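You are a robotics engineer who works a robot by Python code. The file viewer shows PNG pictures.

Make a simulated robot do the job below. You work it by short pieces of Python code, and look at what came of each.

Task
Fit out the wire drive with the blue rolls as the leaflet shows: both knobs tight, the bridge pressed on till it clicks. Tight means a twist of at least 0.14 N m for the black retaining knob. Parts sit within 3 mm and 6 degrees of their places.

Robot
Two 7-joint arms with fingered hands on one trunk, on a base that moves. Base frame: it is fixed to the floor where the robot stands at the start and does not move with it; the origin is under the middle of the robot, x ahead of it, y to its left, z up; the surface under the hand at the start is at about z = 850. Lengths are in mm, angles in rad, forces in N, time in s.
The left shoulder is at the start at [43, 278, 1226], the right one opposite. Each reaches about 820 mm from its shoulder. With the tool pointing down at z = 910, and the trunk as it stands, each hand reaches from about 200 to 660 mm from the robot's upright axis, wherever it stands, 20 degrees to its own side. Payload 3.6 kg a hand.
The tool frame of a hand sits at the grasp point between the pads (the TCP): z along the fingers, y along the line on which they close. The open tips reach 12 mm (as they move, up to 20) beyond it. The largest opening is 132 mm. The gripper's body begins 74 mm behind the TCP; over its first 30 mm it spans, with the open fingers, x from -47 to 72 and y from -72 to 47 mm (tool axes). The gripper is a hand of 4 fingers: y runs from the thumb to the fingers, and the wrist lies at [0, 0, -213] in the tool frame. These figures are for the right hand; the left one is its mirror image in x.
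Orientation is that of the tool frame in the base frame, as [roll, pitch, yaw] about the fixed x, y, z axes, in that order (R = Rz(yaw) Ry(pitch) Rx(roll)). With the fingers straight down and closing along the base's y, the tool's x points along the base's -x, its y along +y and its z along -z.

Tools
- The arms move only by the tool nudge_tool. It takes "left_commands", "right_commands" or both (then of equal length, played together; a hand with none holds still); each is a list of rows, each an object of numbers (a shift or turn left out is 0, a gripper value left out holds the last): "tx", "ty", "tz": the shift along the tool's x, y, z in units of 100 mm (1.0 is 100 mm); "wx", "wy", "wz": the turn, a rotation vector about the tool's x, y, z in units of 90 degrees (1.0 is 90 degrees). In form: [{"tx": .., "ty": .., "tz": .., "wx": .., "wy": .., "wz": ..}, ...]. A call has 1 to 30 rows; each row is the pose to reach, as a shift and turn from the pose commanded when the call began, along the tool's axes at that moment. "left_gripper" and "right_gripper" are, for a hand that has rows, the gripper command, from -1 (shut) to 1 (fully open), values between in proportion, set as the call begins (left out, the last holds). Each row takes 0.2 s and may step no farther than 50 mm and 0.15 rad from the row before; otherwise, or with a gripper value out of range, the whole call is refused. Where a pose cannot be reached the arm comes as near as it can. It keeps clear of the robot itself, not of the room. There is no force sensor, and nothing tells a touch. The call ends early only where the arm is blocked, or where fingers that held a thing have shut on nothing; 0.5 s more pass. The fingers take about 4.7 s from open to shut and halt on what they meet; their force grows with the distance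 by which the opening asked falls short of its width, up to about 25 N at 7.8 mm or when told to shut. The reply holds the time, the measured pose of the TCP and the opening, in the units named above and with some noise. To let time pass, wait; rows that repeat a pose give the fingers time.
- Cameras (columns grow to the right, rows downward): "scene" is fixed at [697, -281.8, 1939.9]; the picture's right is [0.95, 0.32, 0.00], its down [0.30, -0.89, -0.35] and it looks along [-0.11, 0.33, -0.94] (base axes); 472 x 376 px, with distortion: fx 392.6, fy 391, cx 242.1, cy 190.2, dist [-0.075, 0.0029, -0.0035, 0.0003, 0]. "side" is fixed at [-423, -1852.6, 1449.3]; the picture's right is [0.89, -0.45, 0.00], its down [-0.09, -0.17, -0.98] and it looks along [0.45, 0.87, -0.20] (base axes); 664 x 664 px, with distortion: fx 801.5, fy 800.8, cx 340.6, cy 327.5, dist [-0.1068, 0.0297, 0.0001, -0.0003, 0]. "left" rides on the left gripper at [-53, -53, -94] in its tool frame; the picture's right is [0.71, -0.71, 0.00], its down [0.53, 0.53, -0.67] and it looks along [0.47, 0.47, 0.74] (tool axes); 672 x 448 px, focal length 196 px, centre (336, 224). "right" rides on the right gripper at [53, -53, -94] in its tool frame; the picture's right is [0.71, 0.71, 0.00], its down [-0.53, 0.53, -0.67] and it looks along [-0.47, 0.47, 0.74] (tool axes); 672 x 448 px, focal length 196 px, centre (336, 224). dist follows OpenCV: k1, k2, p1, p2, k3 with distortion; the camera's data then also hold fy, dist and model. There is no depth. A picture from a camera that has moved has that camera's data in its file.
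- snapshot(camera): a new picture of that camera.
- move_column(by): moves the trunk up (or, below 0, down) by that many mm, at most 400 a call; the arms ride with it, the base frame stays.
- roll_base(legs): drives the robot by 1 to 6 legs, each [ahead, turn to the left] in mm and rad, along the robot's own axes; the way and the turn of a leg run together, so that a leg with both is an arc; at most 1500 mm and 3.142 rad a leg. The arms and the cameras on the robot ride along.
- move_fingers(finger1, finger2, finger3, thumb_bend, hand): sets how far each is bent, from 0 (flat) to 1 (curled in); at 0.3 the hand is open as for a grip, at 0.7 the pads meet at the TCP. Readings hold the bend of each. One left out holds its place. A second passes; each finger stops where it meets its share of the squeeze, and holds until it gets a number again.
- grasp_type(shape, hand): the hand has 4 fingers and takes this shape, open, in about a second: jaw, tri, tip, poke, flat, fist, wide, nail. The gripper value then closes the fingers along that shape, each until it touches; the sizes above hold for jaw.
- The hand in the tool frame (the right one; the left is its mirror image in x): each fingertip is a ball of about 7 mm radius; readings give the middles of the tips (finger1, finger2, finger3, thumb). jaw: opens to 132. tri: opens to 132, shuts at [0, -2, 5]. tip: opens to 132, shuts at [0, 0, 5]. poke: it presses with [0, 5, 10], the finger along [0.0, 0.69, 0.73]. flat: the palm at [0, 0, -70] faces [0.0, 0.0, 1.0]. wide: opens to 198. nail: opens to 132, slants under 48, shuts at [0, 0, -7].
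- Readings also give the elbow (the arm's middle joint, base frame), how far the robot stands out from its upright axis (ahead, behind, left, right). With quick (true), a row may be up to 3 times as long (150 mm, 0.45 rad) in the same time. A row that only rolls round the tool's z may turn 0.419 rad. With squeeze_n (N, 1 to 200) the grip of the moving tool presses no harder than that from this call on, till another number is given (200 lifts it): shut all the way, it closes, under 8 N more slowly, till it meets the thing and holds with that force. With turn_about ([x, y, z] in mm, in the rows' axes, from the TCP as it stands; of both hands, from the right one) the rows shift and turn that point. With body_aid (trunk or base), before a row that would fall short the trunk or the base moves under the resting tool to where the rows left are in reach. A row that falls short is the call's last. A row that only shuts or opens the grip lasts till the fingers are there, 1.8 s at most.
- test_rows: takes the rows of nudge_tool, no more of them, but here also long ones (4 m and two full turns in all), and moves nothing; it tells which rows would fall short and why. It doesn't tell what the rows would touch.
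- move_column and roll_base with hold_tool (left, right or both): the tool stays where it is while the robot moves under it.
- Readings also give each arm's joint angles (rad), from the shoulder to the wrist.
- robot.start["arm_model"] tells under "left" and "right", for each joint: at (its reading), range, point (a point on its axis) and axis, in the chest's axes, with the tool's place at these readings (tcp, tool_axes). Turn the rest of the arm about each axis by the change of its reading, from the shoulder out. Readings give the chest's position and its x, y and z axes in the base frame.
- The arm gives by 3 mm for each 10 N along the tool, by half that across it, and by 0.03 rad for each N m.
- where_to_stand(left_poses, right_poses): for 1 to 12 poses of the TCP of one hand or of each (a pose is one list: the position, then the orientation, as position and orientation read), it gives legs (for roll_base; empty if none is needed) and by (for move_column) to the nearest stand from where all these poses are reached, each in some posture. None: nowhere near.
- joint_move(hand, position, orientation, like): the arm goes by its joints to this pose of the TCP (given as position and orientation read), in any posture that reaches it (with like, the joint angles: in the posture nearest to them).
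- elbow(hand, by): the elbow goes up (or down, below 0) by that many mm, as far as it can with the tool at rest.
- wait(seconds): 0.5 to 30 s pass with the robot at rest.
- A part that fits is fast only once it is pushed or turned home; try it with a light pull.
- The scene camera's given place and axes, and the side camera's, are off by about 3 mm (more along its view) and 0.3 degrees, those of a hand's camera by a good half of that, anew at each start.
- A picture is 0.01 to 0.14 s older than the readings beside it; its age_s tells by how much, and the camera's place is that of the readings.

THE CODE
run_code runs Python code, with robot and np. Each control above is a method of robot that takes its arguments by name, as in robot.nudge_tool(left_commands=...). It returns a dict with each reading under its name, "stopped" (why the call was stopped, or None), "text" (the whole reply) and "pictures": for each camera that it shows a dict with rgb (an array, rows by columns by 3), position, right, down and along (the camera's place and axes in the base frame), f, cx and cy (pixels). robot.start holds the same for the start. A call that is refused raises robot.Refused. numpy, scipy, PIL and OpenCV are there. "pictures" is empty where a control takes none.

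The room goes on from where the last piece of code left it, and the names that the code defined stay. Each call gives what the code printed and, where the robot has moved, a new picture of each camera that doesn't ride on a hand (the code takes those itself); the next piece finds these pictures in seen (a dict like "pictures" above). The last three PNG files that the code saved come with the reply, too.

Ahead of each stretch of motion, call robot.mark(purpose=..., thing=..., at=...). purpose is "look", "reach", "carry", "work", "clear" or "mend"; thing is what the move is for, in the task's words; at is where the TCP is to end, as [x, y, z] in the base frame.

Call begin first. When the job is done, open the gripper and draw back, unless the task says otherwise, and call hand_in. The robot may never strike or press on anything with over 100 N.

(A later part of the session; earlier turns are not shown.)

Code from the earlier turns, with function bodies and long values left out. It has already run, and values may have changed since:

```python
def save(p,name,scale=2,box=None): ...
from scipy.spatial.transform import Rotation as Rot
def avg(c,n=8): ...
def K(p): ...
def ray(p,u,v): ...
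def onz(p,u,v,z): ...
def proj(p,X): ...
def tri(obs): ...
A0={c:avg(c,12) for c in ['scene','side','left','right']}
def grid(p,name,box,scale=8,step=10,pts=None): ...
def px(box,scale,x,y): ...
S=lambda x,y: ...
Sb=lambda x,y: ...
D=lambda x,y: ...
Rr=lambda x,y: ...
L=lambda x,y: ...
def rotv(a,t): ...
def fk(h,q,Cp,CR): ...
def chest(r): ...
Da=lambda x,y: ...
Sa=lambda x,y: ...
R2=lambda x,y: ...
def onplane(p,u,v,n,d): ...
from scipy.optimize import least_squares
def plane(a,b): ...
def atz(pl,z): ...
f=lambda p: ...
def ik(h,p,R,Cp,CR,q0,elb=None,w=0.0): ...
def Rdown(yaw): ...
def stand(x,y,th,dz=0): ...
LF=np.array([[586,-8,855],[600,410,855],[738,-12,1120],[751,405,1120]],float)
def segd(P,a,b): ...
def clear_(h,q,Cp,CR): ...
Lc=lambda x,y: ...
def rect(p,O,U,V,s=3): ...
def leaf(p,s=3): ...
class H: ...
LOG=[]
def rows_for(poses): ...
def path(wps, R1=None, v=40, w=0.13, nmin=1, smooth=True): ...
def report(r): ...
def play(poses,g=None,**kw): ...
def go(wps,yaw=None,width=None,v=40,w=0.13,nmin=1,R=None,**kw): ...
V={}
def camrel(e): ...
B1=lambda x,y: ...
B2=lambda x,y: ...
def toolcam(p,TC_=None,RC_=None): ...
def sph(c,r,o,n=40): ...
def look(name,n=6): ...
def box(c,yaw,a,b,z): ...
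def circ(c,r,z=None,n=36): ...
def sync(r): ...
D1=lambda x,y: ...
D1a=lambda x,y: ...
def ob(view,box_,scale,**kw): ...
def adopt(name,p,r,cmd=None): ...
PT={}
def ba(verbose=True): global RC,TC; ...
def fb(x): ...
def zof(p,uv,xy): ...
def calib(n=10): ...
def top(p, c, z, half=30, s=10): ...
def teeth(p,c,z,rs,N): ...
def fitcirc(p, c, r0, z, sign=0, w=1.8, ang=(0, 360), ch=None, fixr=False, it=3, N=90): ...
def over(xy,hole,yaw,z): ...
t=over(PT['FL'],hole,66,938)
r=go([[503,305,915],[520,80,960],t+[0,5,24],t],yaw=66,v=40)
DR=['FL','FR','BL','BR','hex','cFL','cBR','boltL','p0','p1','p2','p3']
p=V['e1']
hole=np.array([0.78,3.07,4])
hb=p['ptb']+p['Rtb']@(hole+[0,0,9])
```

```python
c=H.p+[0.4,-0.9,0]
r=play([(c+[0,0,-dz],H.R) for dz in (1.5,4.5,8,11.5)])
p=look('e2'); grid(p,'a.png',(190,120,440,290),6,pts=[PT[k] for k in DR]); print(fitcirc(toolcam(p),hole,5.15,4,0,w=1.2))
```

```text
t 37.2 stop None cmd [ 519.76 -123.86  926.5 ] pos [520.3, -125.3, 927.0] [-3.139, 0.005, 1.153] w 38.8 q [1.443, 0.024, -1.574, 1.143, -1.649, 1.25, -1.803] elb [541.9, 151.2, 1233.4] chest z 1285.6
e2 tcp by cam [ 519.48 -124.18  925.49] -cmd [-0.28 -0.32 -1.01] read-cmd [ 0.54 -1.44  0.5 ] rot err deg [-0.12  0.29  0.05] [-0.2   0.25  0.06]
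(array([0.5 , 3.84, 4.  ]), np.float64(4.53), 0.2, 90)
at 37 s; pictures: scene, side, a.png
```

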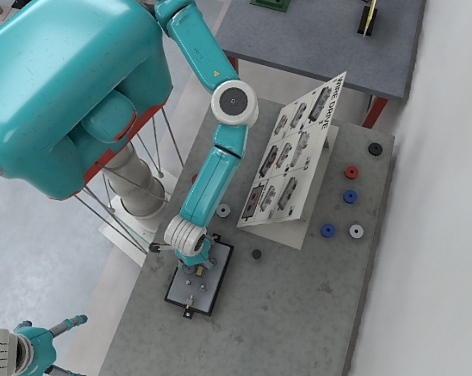

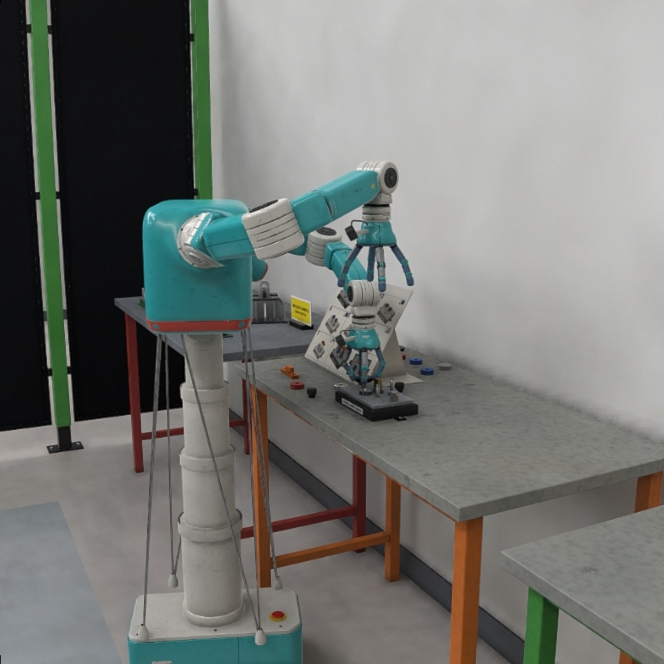

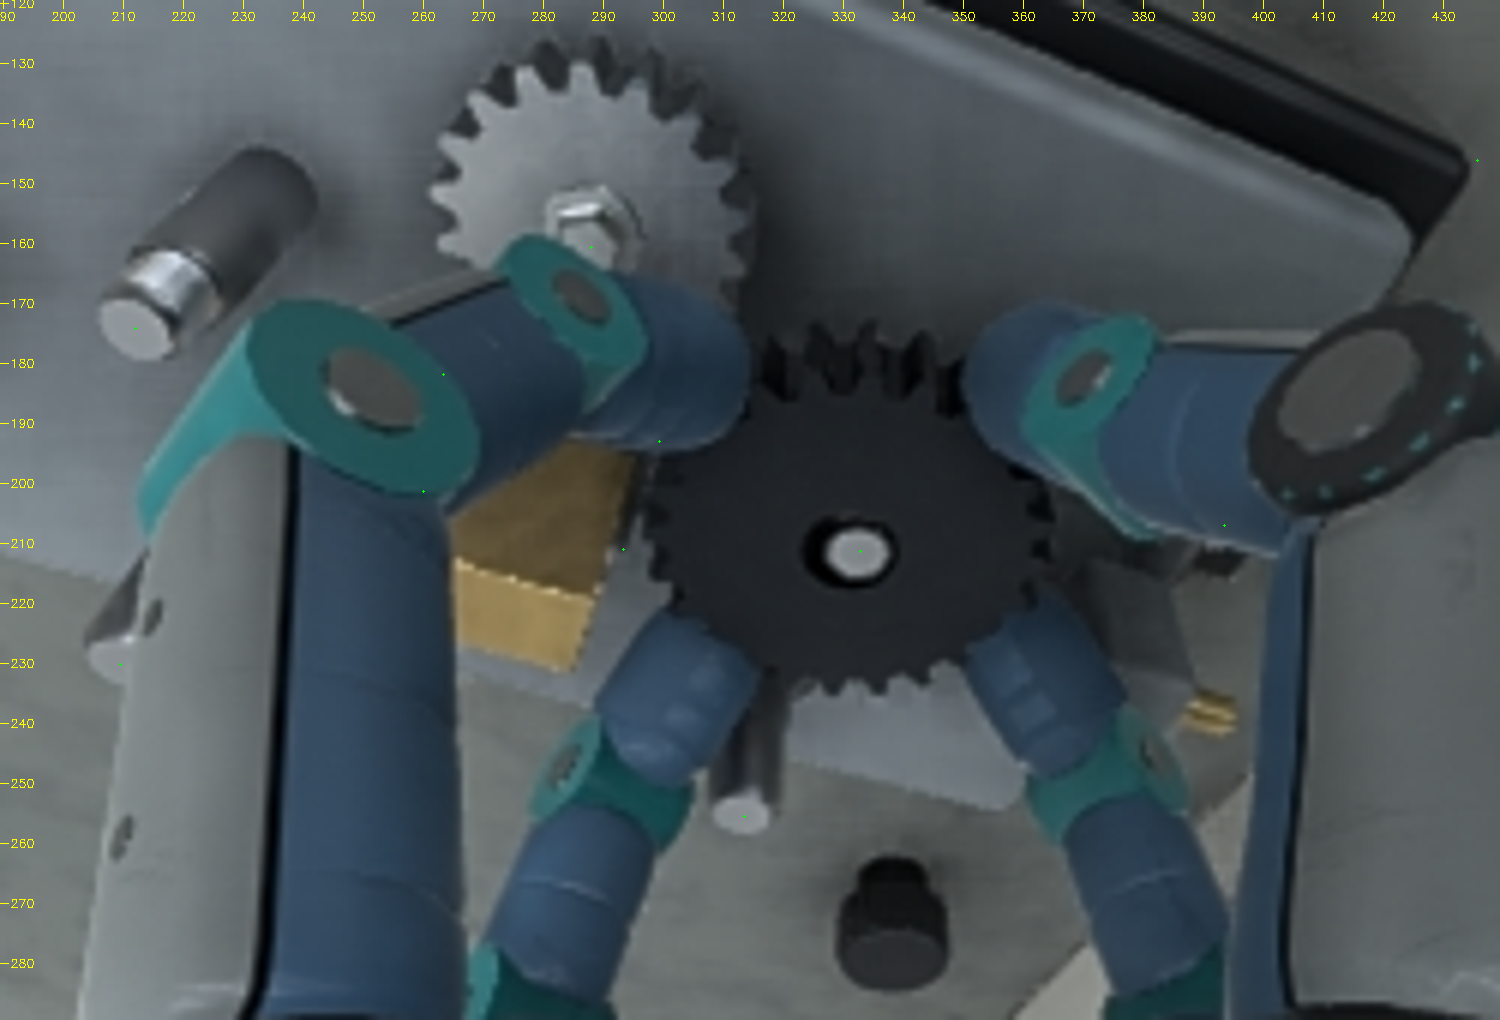

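```python
ob('e2',(190,120),6,FR=(137,329),FL=(857,552),cFL=(1472,162),knob2=(892,960),BL=(740,813))
ba(False); p=V['e2']; hb=p['ptb']+p['Rtb']@(hole+[0,0,9]); print(p['ptb'],hb,PT['FL'])
d=PT['FL']-hb; d[2]=0; print(d)
c=H.p+np.clip(d,-0.8,0.8)*0.8
r=play([(c+[0,0,-dz],H.R) for dz in (1.5,4.5,7.5)])
p=look('e3'); grid(p,'a.png',(190,120,440,290),6,pts=[PT[k] for k in DR]); print(r['left_fingertips'])
```

```text
TC [-52.97 -53.83 -94.74] rot [ 0.15  0.02 -0.23] rms 0.23874083000166382
  bad d2 p3 [-0.46  1.06]
  bad d3 i0 [-0.04 -0.93]
[ 519.1  -124.18  926.16] [ 522.16 -124.75  913.15] [ 522.63 -123.77  921.17]
[0.46 0.98 0.  ]
t 38.3 stop None cmd [ 520.13 -123.22  919.  ] pos [520.3, -123.1, 918.4] [-3.139, 0.005, 1.153] w 38.8 q [1.431, 0.017, -1.583, 1.131, -1.656, 1.239, -1.808] elb [541.5, 149.3, 1229.2] chest z 1285.6
e3 tcp by cam [ 519.13 -123.08  919.19] -cmd [-1.    0.15  0.19] read-cmd [ 0.17  0.12 -0.6 ] rot err deg [-0.04  0.24  0.11] [-0.2   0.25  0.06]
[[-24.7, -0.3, 5.4], [-0.3, 27.9, 4.4], [25.5, 0.0, 4.9], [-0.2, -22.7, 4.9]]
at 38 s; pictures: scene, side, a.png
```

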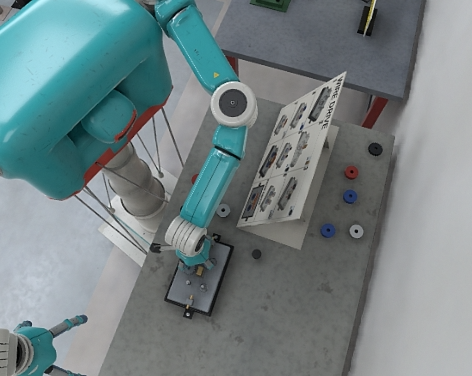

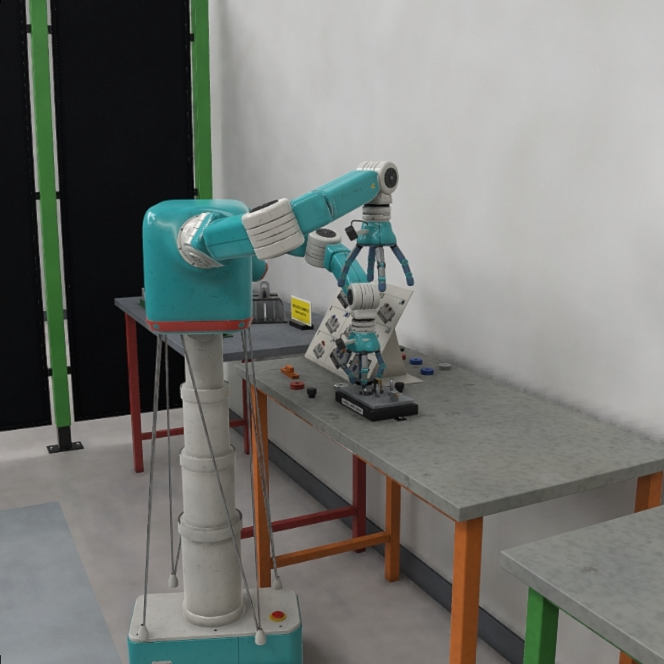

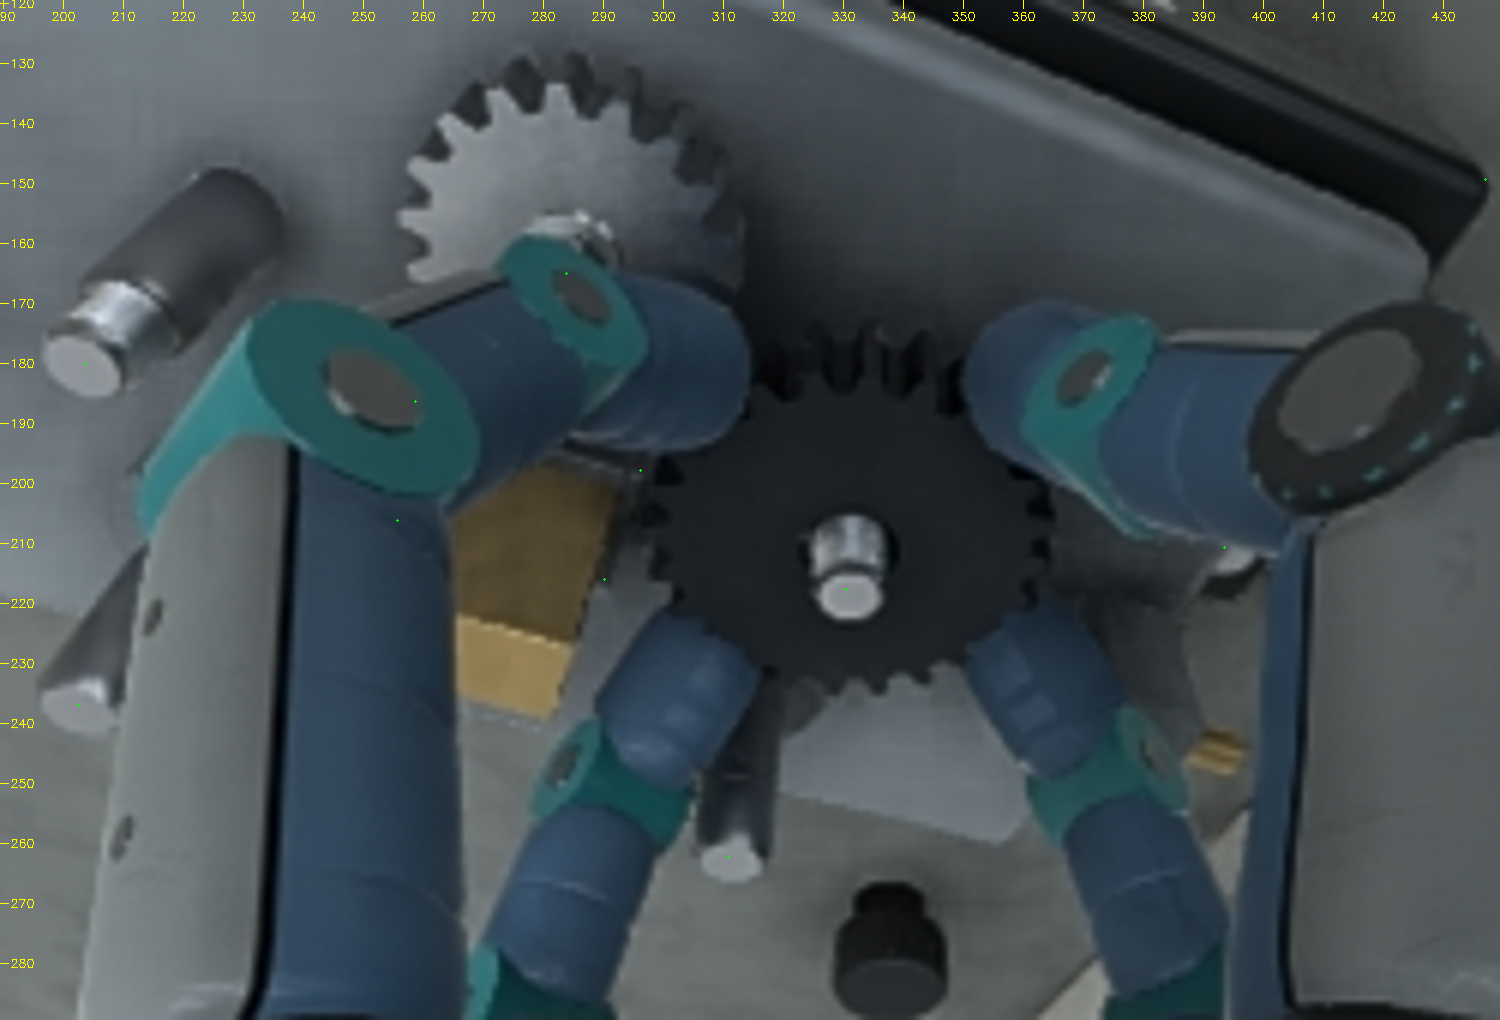

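```python
ob('e3',(190,120),6,FR=(83,366),FL=(850,597),cFL=(1490,186),knob2=(890,988),BL=(731,863),BR=(80,712))
robot.mark(purpose='clear',thing='black gear',at=[520,-123,990])
r=play([(H.p,H.R)],g=49/66-1); print(r['left_fingertips'])
p=look('e4'); grid(p,'a.png',(190,120,440,290),6,pts=np.vstack([circ(PT['FL'],22,897.2),circ(PT['FL'],5.15,897.2)]))
s=avg('side',6); grid(s,'b.png',(335,360,425,430),12)
```

```text
t 39.4 stop None cmd [ 520.13 -123.22  919.  ] pos [519.9, -123.3, 918.9] [-3.139, 0.005, 1.153] w 48.8 q [1.431, 0.019, -1.583, 1.133, -1.656, 1.239, -1.808] elb [538.4, 149.7, 1231.9] chest z 1285.6
[[-31.0, 0.7, 5.0], [0.0, 31.3, 4.9], [30.8, -0.2, 4.8], [0.3, -31.0, 5.4]]
e4 tcp by cam [ 518.28 -124.79  918.69] -cmd [-1.85 -1.56 -0.31] read-cmd [-0.23 -0.08 -0.1 ] rot err deg [-0.16  0.28  0.09] [-0.2   0.25  0.06]
at 39 s; pictures: scene, side, a.png, b.png
```

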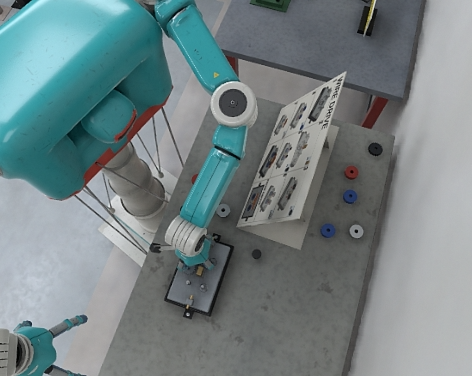

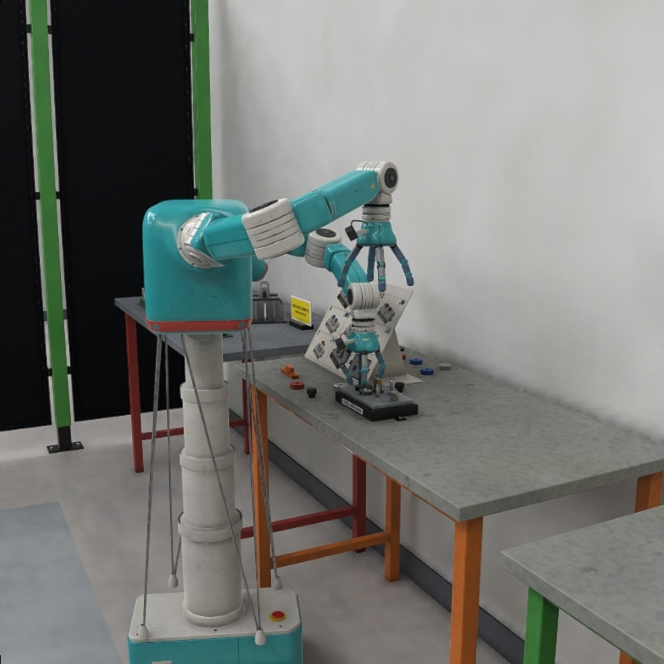

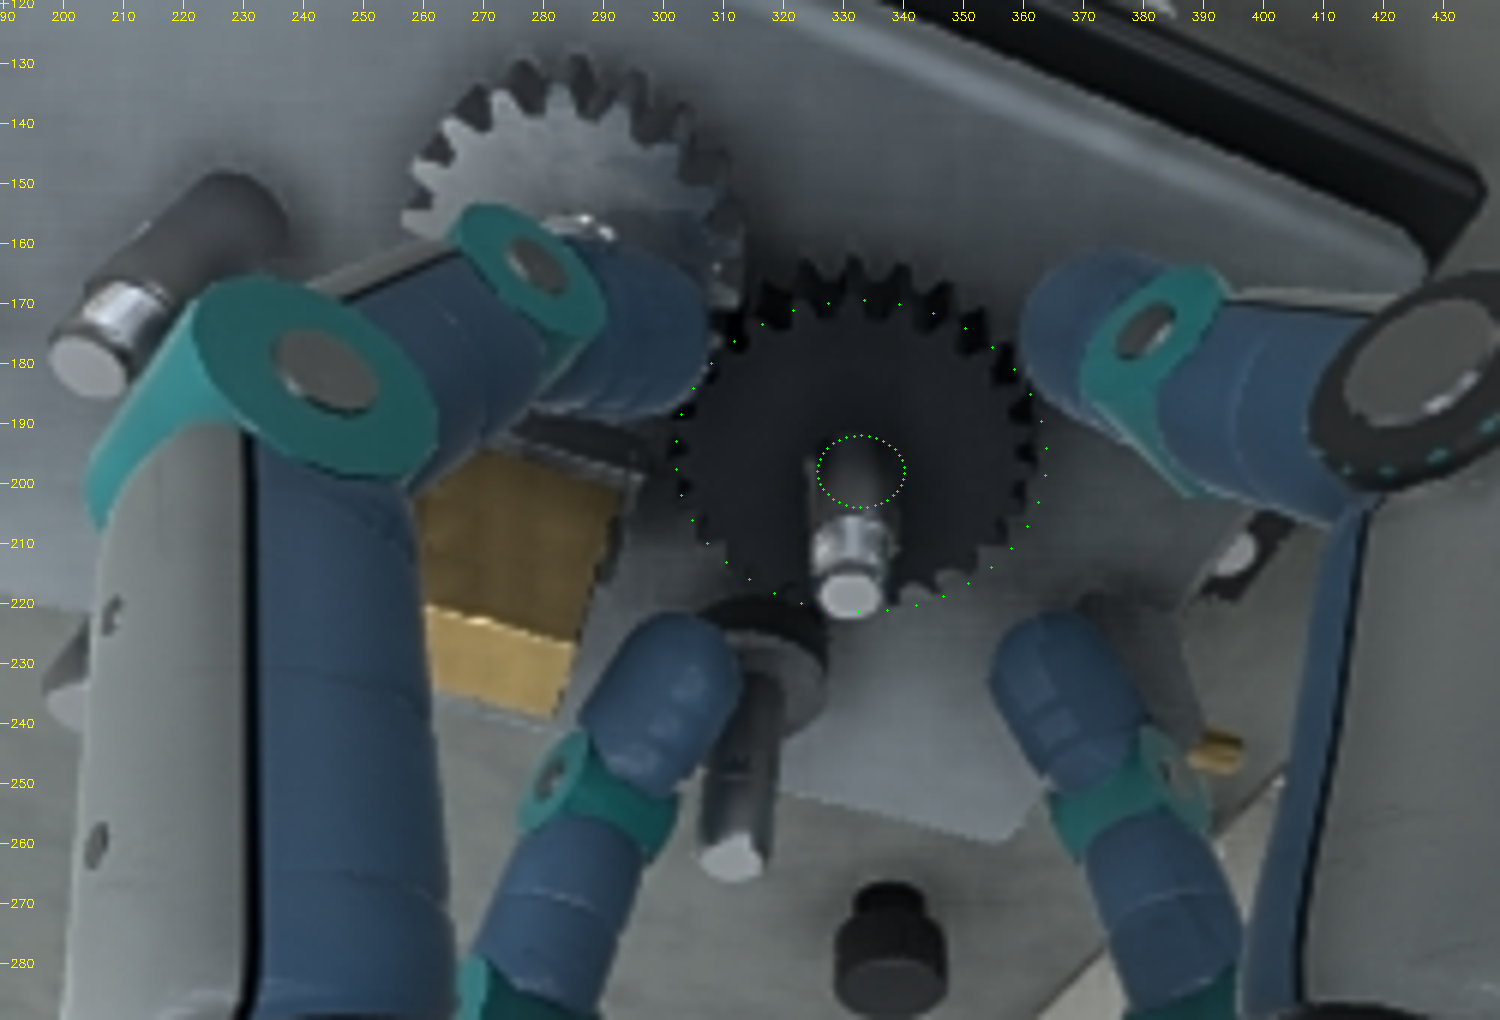

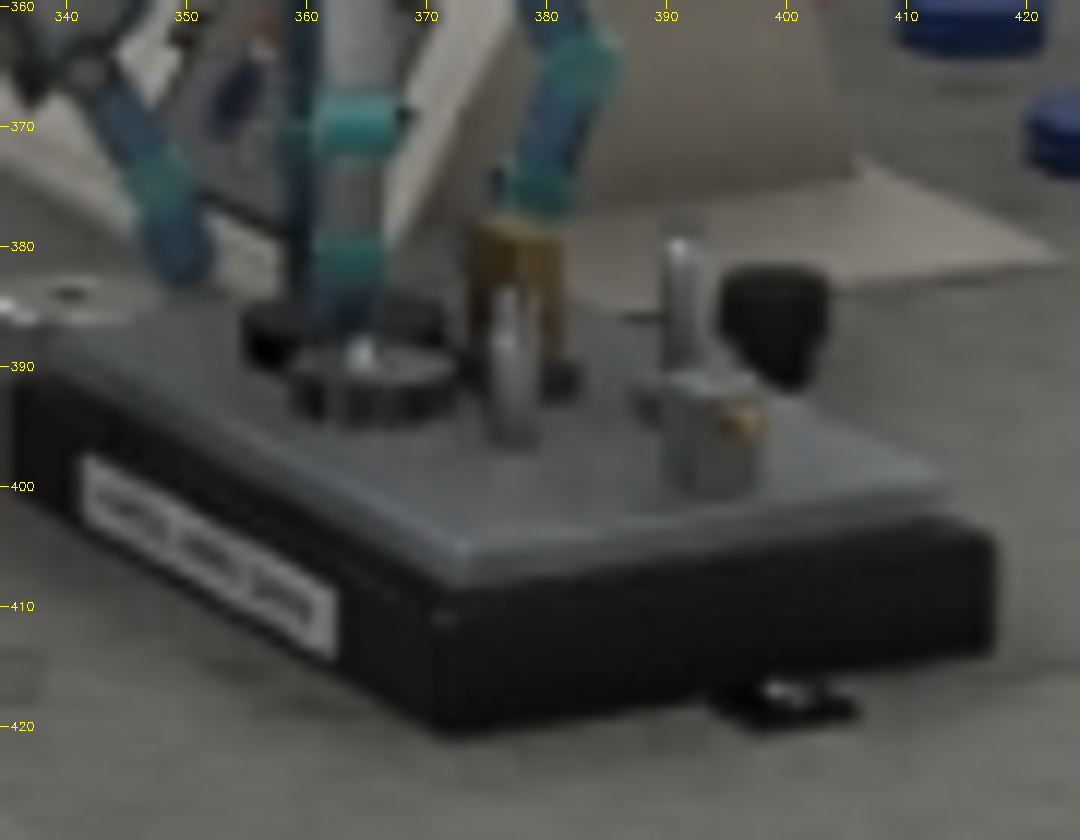

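```python
print(H.r['chest position'],H.r['robot x, y, heading'])
print('edge',[onz(V['d1'],*px((0,0),2,*xy),848.8) for xy in [(980,0),(1057,250),(1137,513)]])
print('leaflet tl',tri([Sb(757,68),(A0['side'],)+px((0,0),1,347,272.5)]) )
print('leaflet top edge by hand cam',[onplane(V['s1'],*px((0,0),2,*xy),np.cross(LF[1]-LF[0],LF[2]-LF[0]),np.cross(LF[1]-LF[0],LF[2]-LF[0])@LF[0]) for xy in [(2,776),(325,812)]])
# scene camera correction from points now known
SC=[(PT['g1'],Sa(957,459)),(PT['red'],Sa(793,719)),(PT['bh0'],Sa(882,617)),(PT['bh1'],Sa(915,539)),(PT['knob2'],Sb(219,1163)),(PT['hex'],(None,)+px((155,225),12,400,518)),(PT['boltL'],(None,)+px((155,225),12,731,147)),(PT['BL'],(None,)+px((155,225),12,680,425)),(PT['BR'],(None,)+px((155,225),12,558,735))]
def fixcam(p0,pairs):
    def mk(x):
        q=dict(p0); R=Rot.from_rotvec(x[3:]).as_matrix(); q['position']=p0['position']+x[:3]; q['cx']=p0['cx']-.5; q['cy']=p0['cy']-.5
        for k in ('right','down','along'): q[k]=R@p0[k]
        return q
    o=least_squares(lambda x:np.r_[(proj(mk(x),[a for a,b in pairs])-np.array([b[1:] for a,b in pairs])).ravel()/0.3,x[:3]/4,x[3:]/0.006],np.zeros(6),x_scale='jac')
    print(o.x,np.round(o.fun[:-6]*0.3,1)); return mk(o.x)
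SCN=fixcam(A0['scene'],SC)
Dz=lambda x,y:(None,)+px((262,355),20,x,y); Dy=lambda x,y:(None,)+px((325,360),14,x,y)
SID=fixcam(A0['side'],[(PT['g1'],Dz(290,162)),(PT['red'],Dz(704,565)),(PT['bh0'],Dz(632,388)),(PT['knob2'],Dy(1043,330)),(PT['BL'],Dy(738,188)),(PT['BR'],Dy(937,268))])
W=lambda cam,o:(cam,)+o[1:]
for n,o in {'grey2':[Sb(819,1026),D(1171,628)],'blue1':[Sb(650,1020),D(1063,655)],'blue2':[Sb(783,815),D(996,596)],'lf_tr':[Sb(478,950),D(982,188)],'grey1':[Sb(19,901),D(541,746)],'knob1':[S(554,628),D(371,774)]}.items():
    print(n,tri([W(SCN,o[0]),W(SID,o[1])]),onz(*W(SCN,o[0]),862))
print('gear2',onz(*W(SCN,Sb(935,529)),857.7),'lf_tl',onz(*W(SCN,Sb(757,68)),1112),'foot',onz(*W(SCN,Sb(484,1138)),850),onz(*W(SCN,Sb(716,402)),850),'bl',onz(*W(SCN,Sb(368,297)),850),onz(*W(SCN,Sb(98,1000)),850))
```

```text
[171.4, 90.0, 1285.6] [170.2, 89.8, -0.344]
edge [array([375.02, -37.92, 848.8 ]), array([374.88,  97.29, 848.8 ]), array([375.23, 434.73, 848.8 ])]
leaflet tl (array([ 747.01,  398.94, 1123.14]), [array([-0.2, -0.2]), array([0.2, 0.1])])
leaflet top edge by hand cam [array([ 742.  ,  212.3 , 1113.87]), array([ 744.97,  325.03, 1112.49])]
[ 1.15  3.38 -1.47  0.    0.   -0.  ] [ 0.  -0.4 -0.3 -0.1 -0.3  0.2  0.4  0.4 -0.2  0.2 -0.  -0.4 -0.1 -0.   0.  -0.4  0.4  0.3]
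[ 0.27 -1.8  -2.58  0.    0.   -0.  ] [-0.2  0.3 -0.2 -0.2  0.3 -0.3 -0.  -0.4  0.1 -0.1  0.1  0.7]
grey2 (array([919.63,  92.91, 858.91]), [array([0.4, 0.5]), array([-0.6,  0. ])]) [917.66  92.81 862.  ]
blue1 (array([841.42,  70.91, 859.36]), [array([0.2, 0.3]), array([-0.3,  0. ])]) [840.24  70.65 862.  ]
blue2 (array([878.78, 192.35, 859.  ]), [array([0.3, 0.4]), array([-0.5, -0. ])]) [877.12 191.91 862.  ]
lf_tr (array([ 742.19,   -4.55, 1109.35]), [array([0.5, 0.7]), array([-0.7, -0. ])]) [753.39  78.57 862.  ]
grey1 (array([536.68,  33.61, 861.39]), [array([-0.2, -0.2]), array([0.3, 0.2])]) [537.59  32.89 862.  ]
knob1 (array([433.72,  -2.35, 870.93]), [array([-0., -0.]), array([0.1, 0.1])]) [431.66  -0.14 862.  ]
gear2 [918.25 373.05 857.7 ] lf_tl [ 750.15  414.34 1112.  ] foot [781.58  -5.68 850.  ] [793.44 414.63 850.  ] bl [600.26 417.85 850.  ] [588.14   1.2  850.  ]
at 39 s; pictures: none, as the robot has not moved
```

```python
LF=np.array([[588,1,850],[600,418,850],[741,-4,1114],[753,414,1114]],float)
LFP=np.array([(1-t)*((1-s)*LF[0]+s*LF[1])+t*((1-s)*LF[2]+s*LF[3]) for s in np.linspace(0,1,43) for t in np.linspace(0,1,21)])
def swivel(q,C):
    t,R,pts,ax=fk('left',q,*C); S_,E,W_=pts[1],pts[3],pts[5]
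    n=(W_-S_)/np.linalg.norm(W_-S_); up=np.array([0,0,1.])-n*n[2]; up/=np.linalg.norm(up); out=np.cross(up,n)
    return np.degrees(np.arctan2((E-S_)@up,(E-S_)@out))
last=None
for e in LOG:
    r=e['r']; q=np.array(r['left_joint angles']); C=chest(r)
    if last is not None and np.linalg.norm(e['p']-last['p'])>60:
        qq=np.array(last['r']['left_joint angles']); t0_,R0_=fk('left',qq,*C)[:2]; t1,R1=fk('left',q,*C)[:2]
        for a in np.linspace(0,1,12)[1:]:
            qq,_=ik('left',t0_+(t1-t0_)*a,R0_@Rot.from_rotvec(a*Rot.from_matrix(R0_.T@R1).as_rotvec()).as_matrix(),*C,qq)
        print('   min-norm would give',round(swivel(qq,C),1),qq)
    print(r['time_s'],e['p'],round(swivel(q,C),1),q); last=e
grid(A0['side'],'a.png',(200,400,560,664),4,20,pts=[[x,y,0] for x in (1000,1050,1100) for y in range(-700,1500,50)])
```

```text
3.2 [ 525.  205. 1040.] -4.6 [ 1.41  0.82 -1.12  1.46 -1.58  1.68 -1.78]
   min-norm would give -4.2 [ 1.28  0.61 -1.23  1.29 -1.74  1.48 -1.78]
4.5 [535. 160. 915.] -3.9 [ 1.28  0.61 -1.23  1.29 -1.73  1.48 -1.78]
5.6 [502. 116. 900.] -5.5 [ 1.26  0.55 -1.25  1.4  -1.78  1.48 -1.37]
6.6 [500.7 115.3 880. ] -5.3 [ 1.23  0.53 -1.27  1.36 -1.81  1.44 -1.39]
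8.6 [500.7 115.3 880. ] -5.3 [ 1.23  0.53 -1.27  1.36 -1.81  1.44 -1.38]
   min-norm would give -6.9 [ 1.52  0.18 -1.2   1.44 -1.68  1.63 -1.43]
11.8 [ 390.  -70. 1000.] -7.0 [ 1.51  0.18 -1.2   1.44 -1.68  1.63 -1.43]
   min-norm would give -6.9 [ 1.51 -0.03 -1.26  1.   -1.74  1.53 -1.51]
19.8 [ 542.5 -159.5  945. ] -6.3 [ 1.51 -0.03 -1.26  1.   -1.73  1.52 -1.51]
20.7 [ 543.1 -160.2  928.5] -6.4 [ 1.49 -0.04 -1.28  0.97 -1.75  1.49 -1.52]
21.8 [ 543.  -160.   918.7] -6.3 [ 1.48 -0.05 -1.3   0.96 -1.75  1.48 -1.53]
23.0 [ 543.  -160.   918.7] -6.3 [ 1.48 -0.05 -1.3   0.96 -1.75  1.47 -1.53]
   min-norm would give 32.4 [ 0.85  1.48 -1.74  2.44 -2.37  0.99 -1.82]
28.3 [478.5 354.2 888. ] 38.7 [ 1.05  1.45 -1.99  2.44 -2.41  0.92 -1.73]
29.3 [480.3 353.6 861.5] 39.5 [ 0.99  1.39 -1.98  2.36 -2.46  0.9  -1.68]
31.4 [480.3 353.6 861.5] 39.4 [ 0.99  1.39 -1.98  2.36 -2.46  0.9  -1.68]
32.4 [482. 349. 890.] 38.2 [ 1.09  1.44 -2.01  2.44 -2.39  0.92 -1.72]
   min-norm would give 4.0 [ 1.43  0.04 -1.52  1.18 -1.68  1.3  -1.79]
35.9 [ 519.36 -122.96  938.  ] 7.0 [ 1.46  0.04 -1.56  1.18 -1.64  1.26 -1.79]
37.2 [ 519.76 -123.86  926.5 ] 6.8 [ 1.44  0.02 -1.57  1.14 -1.65  1.25 -1.8 ]
38.3 [ 520.13 -123.22  919.  ] 6.7 [ 1.43  0.02 -1.58  1.13 -1.66  1.24 -1.81]
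39.4 [ 520.13 -123.22  919.  ] 6.7 [ 1.43  0.02 -1.58  1.13 -1.66  1.24 -1.81]
at 39 s; pictures: a.png
```

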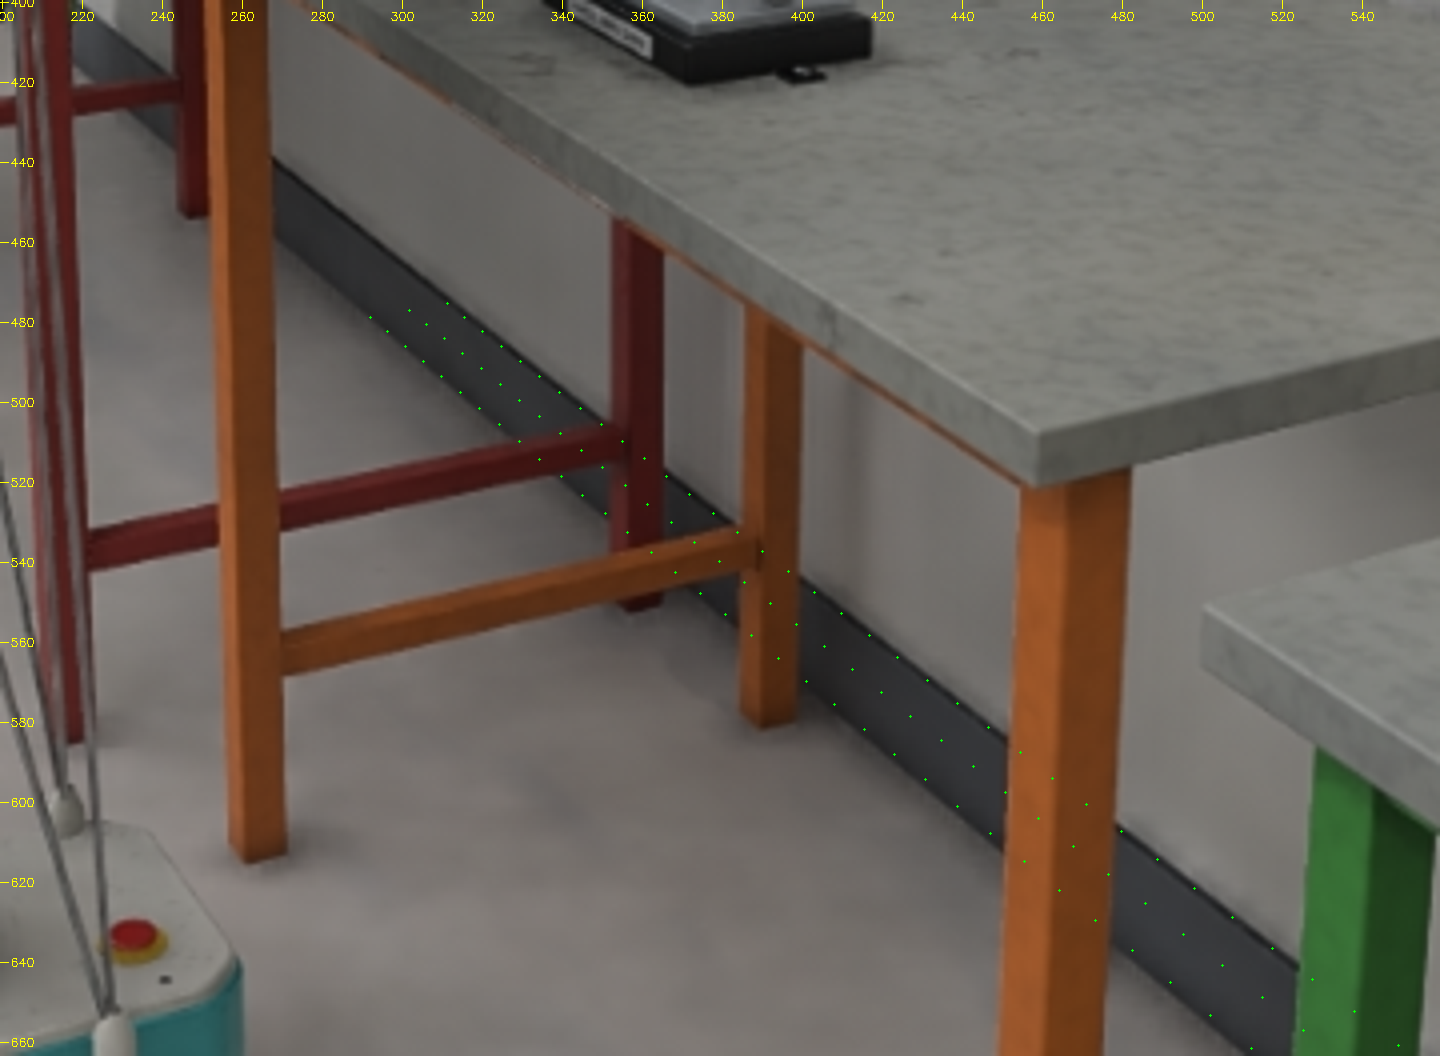

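```python
def handpts(t,R):
    return [(t+R@[0,0,-213],t+R@[0,0,-30],58),(t+R@[-53,-53,-100],t+R@[-53,-53,-94],22)]
def sim(poses,q,C,verbose=True):
    q=np.array(q,float); out=[]
    for p,R in poses:
        q,e=ik('left',np.array(p,float),R,*C,q); t,Rt,pts,ax=fk('left',q,*C)
        ch=min(segd(LFP,a,b)-r_ for a,b,r_ in handpts(t,Rt))
        out.append((p,q,e,clear_('left',q,*C),ch,pts[3],swivel(q,C)))
        if verbose: print(np.round(p),np.round(q,2),f'e{e:.1f} arm {out[-1][3]:.0f} hand {ch:.0f}',np.round(pts[3]),round(out[-1][6]))
    if not verbose: print('  min arm',round(min(o[3] for o in out)),'hand',round(min(o[4] for o in out)),'err',round(max(o[2] for o in out),1),'end',np.round(q,2),np.round(out[-1][5]),round(out[-1][6]),'arm',round(out[-1][3]))
    return q
def seg(a,b,y0,y1=None,n=None):
    a=np.array(a,float);b=np.array(b,float); y1=y0 if y1 is None else y1; n=n or int(np.linalg.norm(b-a)/50)+1
    return [(a+(b-a)*u,Rdown(np.radians(y0+(y1-y0)*u))) for u in np.arange(1,n+1)/n]
def raise_elbow(q,C,by):
    t,R,pts,ax=fk('left',q,*C); z1=pts[3][2]+by
    for i in range(60):
        E=fk('left',q,*C)[2][3]
        if E[2]>=z1-1: break
        q,e=ik('left',t,R,*C,q,elb=E+[0,0,min(25,z1-E[2]+2)],w=0.01)
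    return q
q=sim(seg(H.p,[520,-123,1000],66),H.r['left_joint angles'],chest(H.r),False)
for TH in (-1.0,-1.15):
    q1=q
    for th in np.linspace(-0.344,TH,10): q1,_=ik('left',np.array([520,-123,1000.]),Rdown(np.radians(66)),*stand(170,90,th,76),q1)
    C=stand(170,90,TH,76); print('TH',TH,q1,swivel(q1,C),fk('left',q1,*C)[2][3])
    for by in (80,130,170):
        q2=raise_elbow(q1,C,by); print(' by',by,q2,round(swivel(q2,C)),fk('left',q2,*C)[2][3])
        q3=sim(seg([520,-123,1000],[860,-115,1000],66,120)+seg([860,-115,1000],[918,373,980],120,150)+seg([918,373,980],[918,373,861],150),q2,C,False)
        q4=sim(seg([918,373,861],[918,373,980],150)+seg([918,373,980],[860,-115,1000],150,130)+seg([860,-115,1000],[522,-195,960],130,114)+seg([522,-195,960],[522,-195,920],114),q3,C,False)
        q5=sim(seg([522,-195,920],[522,-195,960],114)+seg([522,-195,960],[850,-115,960],114,140)+seg([850,-115,960],[840,71,920],140,160)+seg([840,71,920],[840,71,863],160),q4,C,False)
```

```text
min arm 181 hand 120 err 0.0 end [ 1.56  0.1  -1.49  1.27 -1.58  1.35 -1.76] [ 556.  157. 1277.] 8 arm 190
TH -1.0 [ 1.4   0.94 -1.55  2.09 -1.71  1.27 -1.11] 12.491106513988695 [ 711.84   74.11 1303.15]
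 by 80 [ 1.74  0.88 -1.97  2.09 -1.58  0.94 -1.09] 33 [ 684.51   43.94 1382.81]
  min arm 47 hand 57 err 0.0 end [ 0.71  1.56 -2.13  0.94 -0.17  0.69 -2.33] [ 719.  321. 1278.] 84 arm 47
  min arm 72 hand 73 err 0.0 end [ 1.53  0.65 -1.9   1.68 -1.59  0.94 -0.4 ] [ 660.   -6. 1303.] 29 arm 146
  min arm 26 hand 39 err 0.0 end [ 1.13  1.39 -1.96  1.45 -1.31  0.68 -0.76] [ 739.  231. 1295.] 47 arm 26
 by 130 [ 1.96  0.77 -2.24  2.08 -1.45  0.69 -1.11] 49 [ 645.51   17.9  1432.43]
  min arm 48 hand 57 err 0.0 end [ 0.79  1.53 -2.29  0.94 -0.04  0.68 -2.4 ] [ 723.  311. 1279.] 89 arm 48
  min arm 73 hand 73 err 0.0 end [ 1.67  0.58 -2.1   1.68 -1.44  0.77 -0.41] [ 637.  -26. 1337.] 41 arm 179
  min arm 28 hand 39 err 0.0 end [ 1.27  1.35 -2.18  1.45 -1.18  0.59 -0.81] [ 740.  211. 1309.] 55 arm 28
 by 170 [ 2.15  0.57 -2.49  2.07 -1.19  0.41 -1.24] 67 [ 585.38  -12.06 1472.17]
  min arm 49 hand 57 err 0.0 end [ 0.81  1.52 -2.32  0.94 -0.01  0.68 -2.41] [ 724.  309. 1279.] 90 arm 49
  min arm 74 hand 73 err 0.0 end [ 1.71  0.56 -2.15  1.68 -1.4   0.72 -0.42] [ 630.  -31. 1346.] 45 arm 187
  min arm 28 hand 39 err 0.0 end [ 1.31  1.33 -2.24  1.45 -1.14  0.57 -0.83] [ 740.  206. 1312.] 57 arm 28
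TH -1.15 [ 1.35  1.14 -1.57  2.25 -1.76  1.24 -0.99] 14.412069056873822 [ 731.65   48.03 1311.66]
 by 80 [ 1.75  1.06 -2.06  2.25 -1.68  0.91 -0.94] 35 [ 701.09   13.94 1392.5 ]
  min arm 54 hand 57 err 0.0 end [ 0.57  1.57 -2.38  0.96  0.43  0.71 -2.71] [ 741.  263. 1275.] 107 arm 54
  min arm 79 hand 73 err 0.0 end [ 1.32  0.88 -1.7   1.86 -1.78  1.09 -0.27] [ 698.  -12. 1272.] 18 arm 104
  min arm 30 hand 39 err 0.0 end [ 0.88  1.61 -1.79  1.58 -1.37  0.62 -0.73] [ 751.  220. 1308.] 50 arm 30
 by 130 [ 1.98  0.92 -2.35  2.24 -1.61  0.66 -0.91] 50 [ 660.47  -13.99 1441.34]
  min arm 54 hand 57 err 0.0 end [ 0.57  1.57 -2.38  0.96  0.43  0.71 -2.71] [ 741.  263. 1275.] 107 arm 54
  min arm 79 hand 73 err 0.0 end [ 1.32  0.88 -1.7   1.86 -1.78  1.09 -0.27] [ 698.  -12. 1272.] 18 arm 104
  min arm 30 hand 39 err 0.0 end [ 0.88  1.61 -1.79  1.58 -1.37  0.62 -0.73] [ 751.  220. 1308.] 50 arm 30
 by 170 [ 2.14  0.74 -2.57  2.23 -1.5   0.41 -0.92] 65 [ 607.82  -41.28 1476.36]
  min arm 54 hand 57 err 0.0 end [ 0.57  1.57 -2.38  0.96  0.43  0.71 -2.71] [ 741.  263. 1275.] 107 arm 54
  min arm 79 hand 73 err 0.0 end [ 1.32  0.88 -1.7   1.86 -1.78  1.09 -0.27] [ 698.  -12. 1272.] 18 arm 104
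  min arm 30 hand 39 err 0.0 end [ 0.88  1.61 -1.79  1.58 -1.37  0.62 -0.73] [ 751.  220. 1308.] 50 arm 30
at 39 s; pictures: none, as the robot has not moved
```

```python
r=go([520,-123,995],v=30,width=None)
p=look('e5'); grid(p,'a.png',(220,80,420,230),7,pts=np.vstack([circ(PT['FL'],22,897.2),[PT[k] for k in DR]]))
robot.mark(purpose='reach',thing='black gear',at=[918,373,861])
r=robot.roll_base(legs=[[0,-0.67]],hold_tool='left'); sync(r); print(r['text'])
```

```text
t 40.3 stop None cmd [ 520. -123.  995.] pos [519.1, -123.1, 995.9] [-3.141, 0.005, 1.153] w 49.1 q [1.553, 0.105, -1.496, 1.271, -1.58, 1.339, -1.756] elb [556.5, 156.7, 1274.8] chest z 1285.6
e5 tcp by cam [ 518.5  -123.32  994.88] -cmd [-1.5  -0.32 -0.12] read-cmd [-0.9 -0.1  0.9] rot err deg [-0.13  0.3   0.19] [-0.25  0.15  0.06]
t 46.9 stop None cmd [ 520.59 -125.25  994.4 ] pos [521.0, -125.5, 994.7] [-3.135, 0.0, 1.153] w 49.1 q [1.403, 0.84, -1.553, 2.046, -1.709, 1.272, -1.047] elb [725.0, 59.7, 1296.1] chest z 1286.5
base [203.0, 108.2, -1.014] right [31.8, -443.8, 1215.8] [-214.8, -309.8, 1344.0]
time_s: 46.9
left_position: [521.0, -125.5, 994.7]
left_orientation: [-3.135, 0.0, 1.153]
left_width: 49.1
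left_shape: jaw
left_bend: [0.55, 0.55, 0.55, 0.55]
left_fingertips: [[-31.0, 0.7, 5.0], [0.0, 31.3, 4.9], [30.8, -0.2, 4.8], [0.3, -31.0, 5.4]]
left_joint angles: [1.403, 0.84, -1.553, 2.046, -1.709, 1.272, -1.047]
left_elbow: [725.0, 59.7, 1296.1]
right_position: [31.8, -443.8, 1215.8]
right_orientation: [-3.141, 0.0, 2.133]
right_width: 131.8
right_shape: jaw
right_bend: [0.3, 0.3, 0.3, 0.3]
right_fingertips: [[72.3, -0.3, 5.5], [1.5, 72.1, 5.0], [-72.1, -0.2, 5.1], [-0.7, -73.1, 4.4]]
right_joint angles: [0.974, 1.583, -0.581, 1.901, 1.81, -1.843, -0.951]
right_elbow: [-214.8, -309.8, 1344.0]
trunk travel left (down, up): [-563.0, 113.0]
robot x, y, heading: [203.0, 108.2, -1.014]
stands out: [459.0, 250.0, 489.0, 639.0]
chest position: [202.0, 105.1, 1286.5]
chest axes: [[0.529, -0.8486, -0.0043], [0.8486, 0.529, 0.0], [0.0023, -0.0036, 1.0]]
at 47 s; pictures: scene, side, a.png
```

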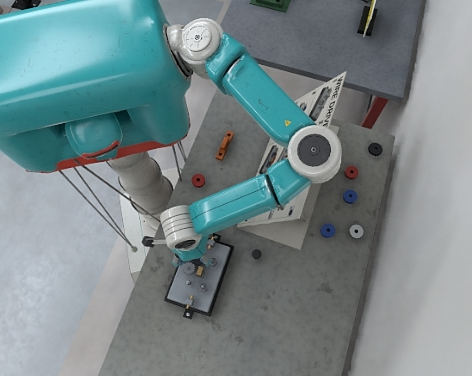

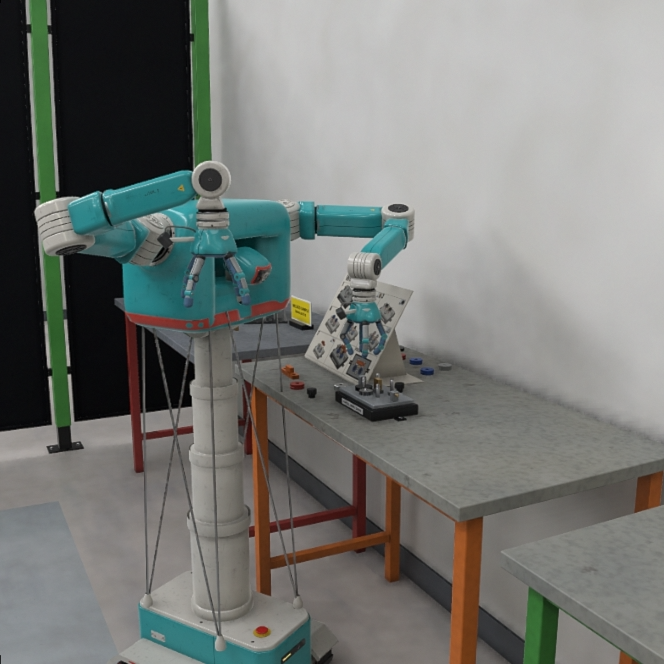

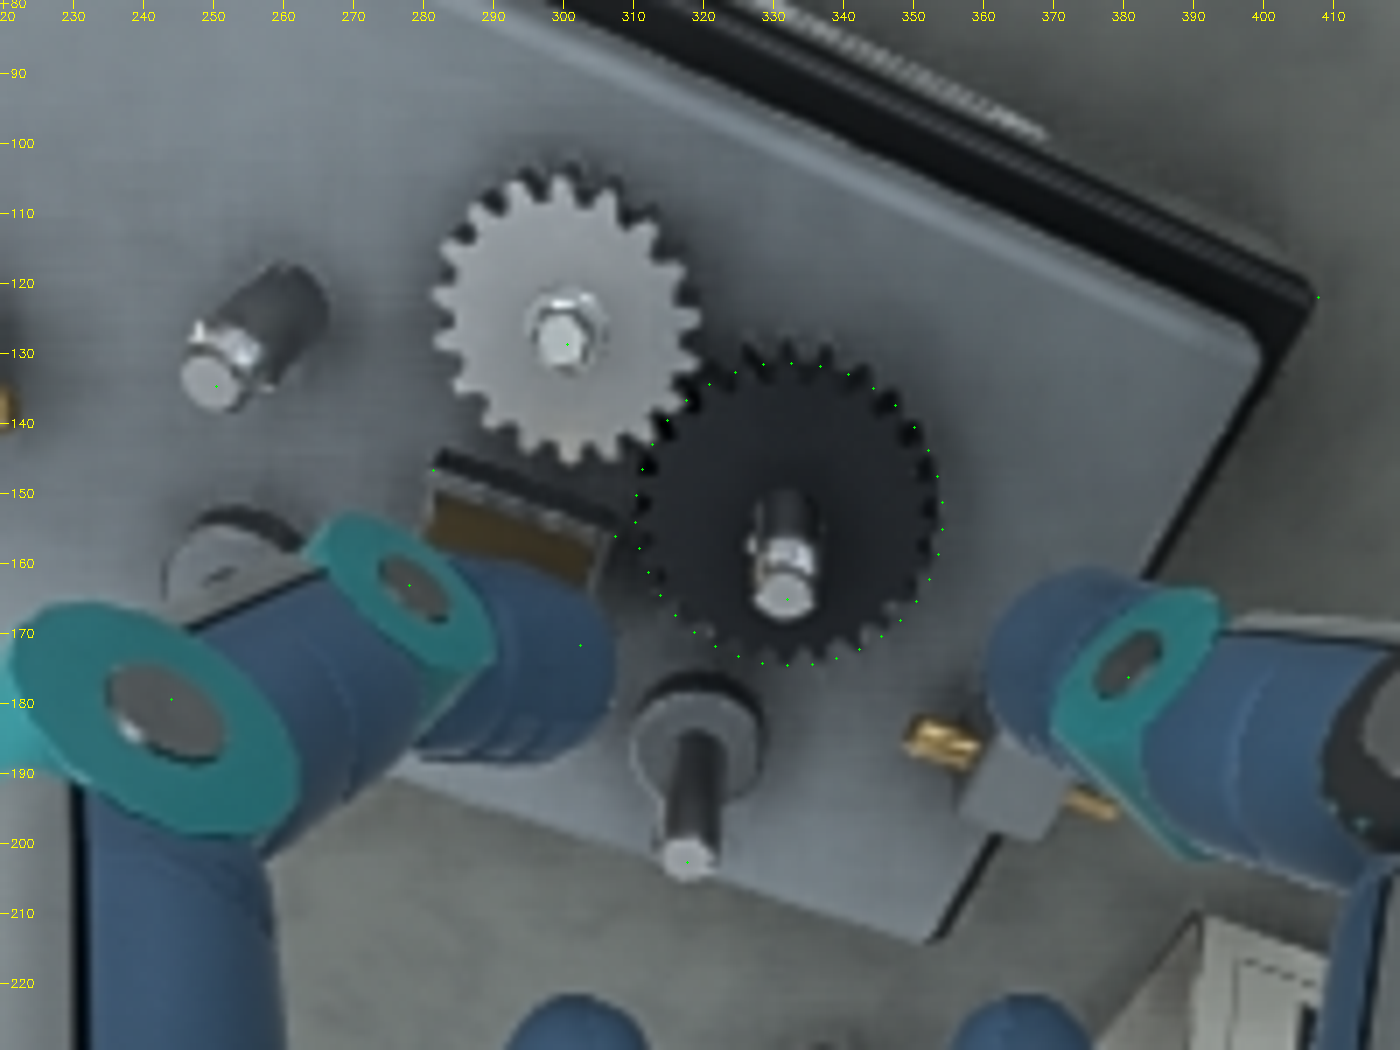

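```python
A2={c:avg(c,6) for c in ['scene','side']}
sc=dict(SCN,rgb=A2['scene']['rgb']); sd=dict(SID,rgb=A2['side']['rgb'])
grid(sc,'a.png',(60,120,220,300),7); grid(sd,'b.png',(110,290,360,664),4,20)
p=look('e6'); rr=avg('right',4); save(np.vstack([p['rgb'],rr['rgb']]),'c.png',1.8)
```

```text
e6 tcp by cam [ 519.97 -124.87  993.95] -cmd [-0.62  0.38 -0.45] read-cmd [ 0.41 -0.25  0.3 ] rot err deg [ 0.01 -0.03 -0.08] [-0.01  0.03  0.08]
at 47 s; pictures: a.png, b.png, c.png
```

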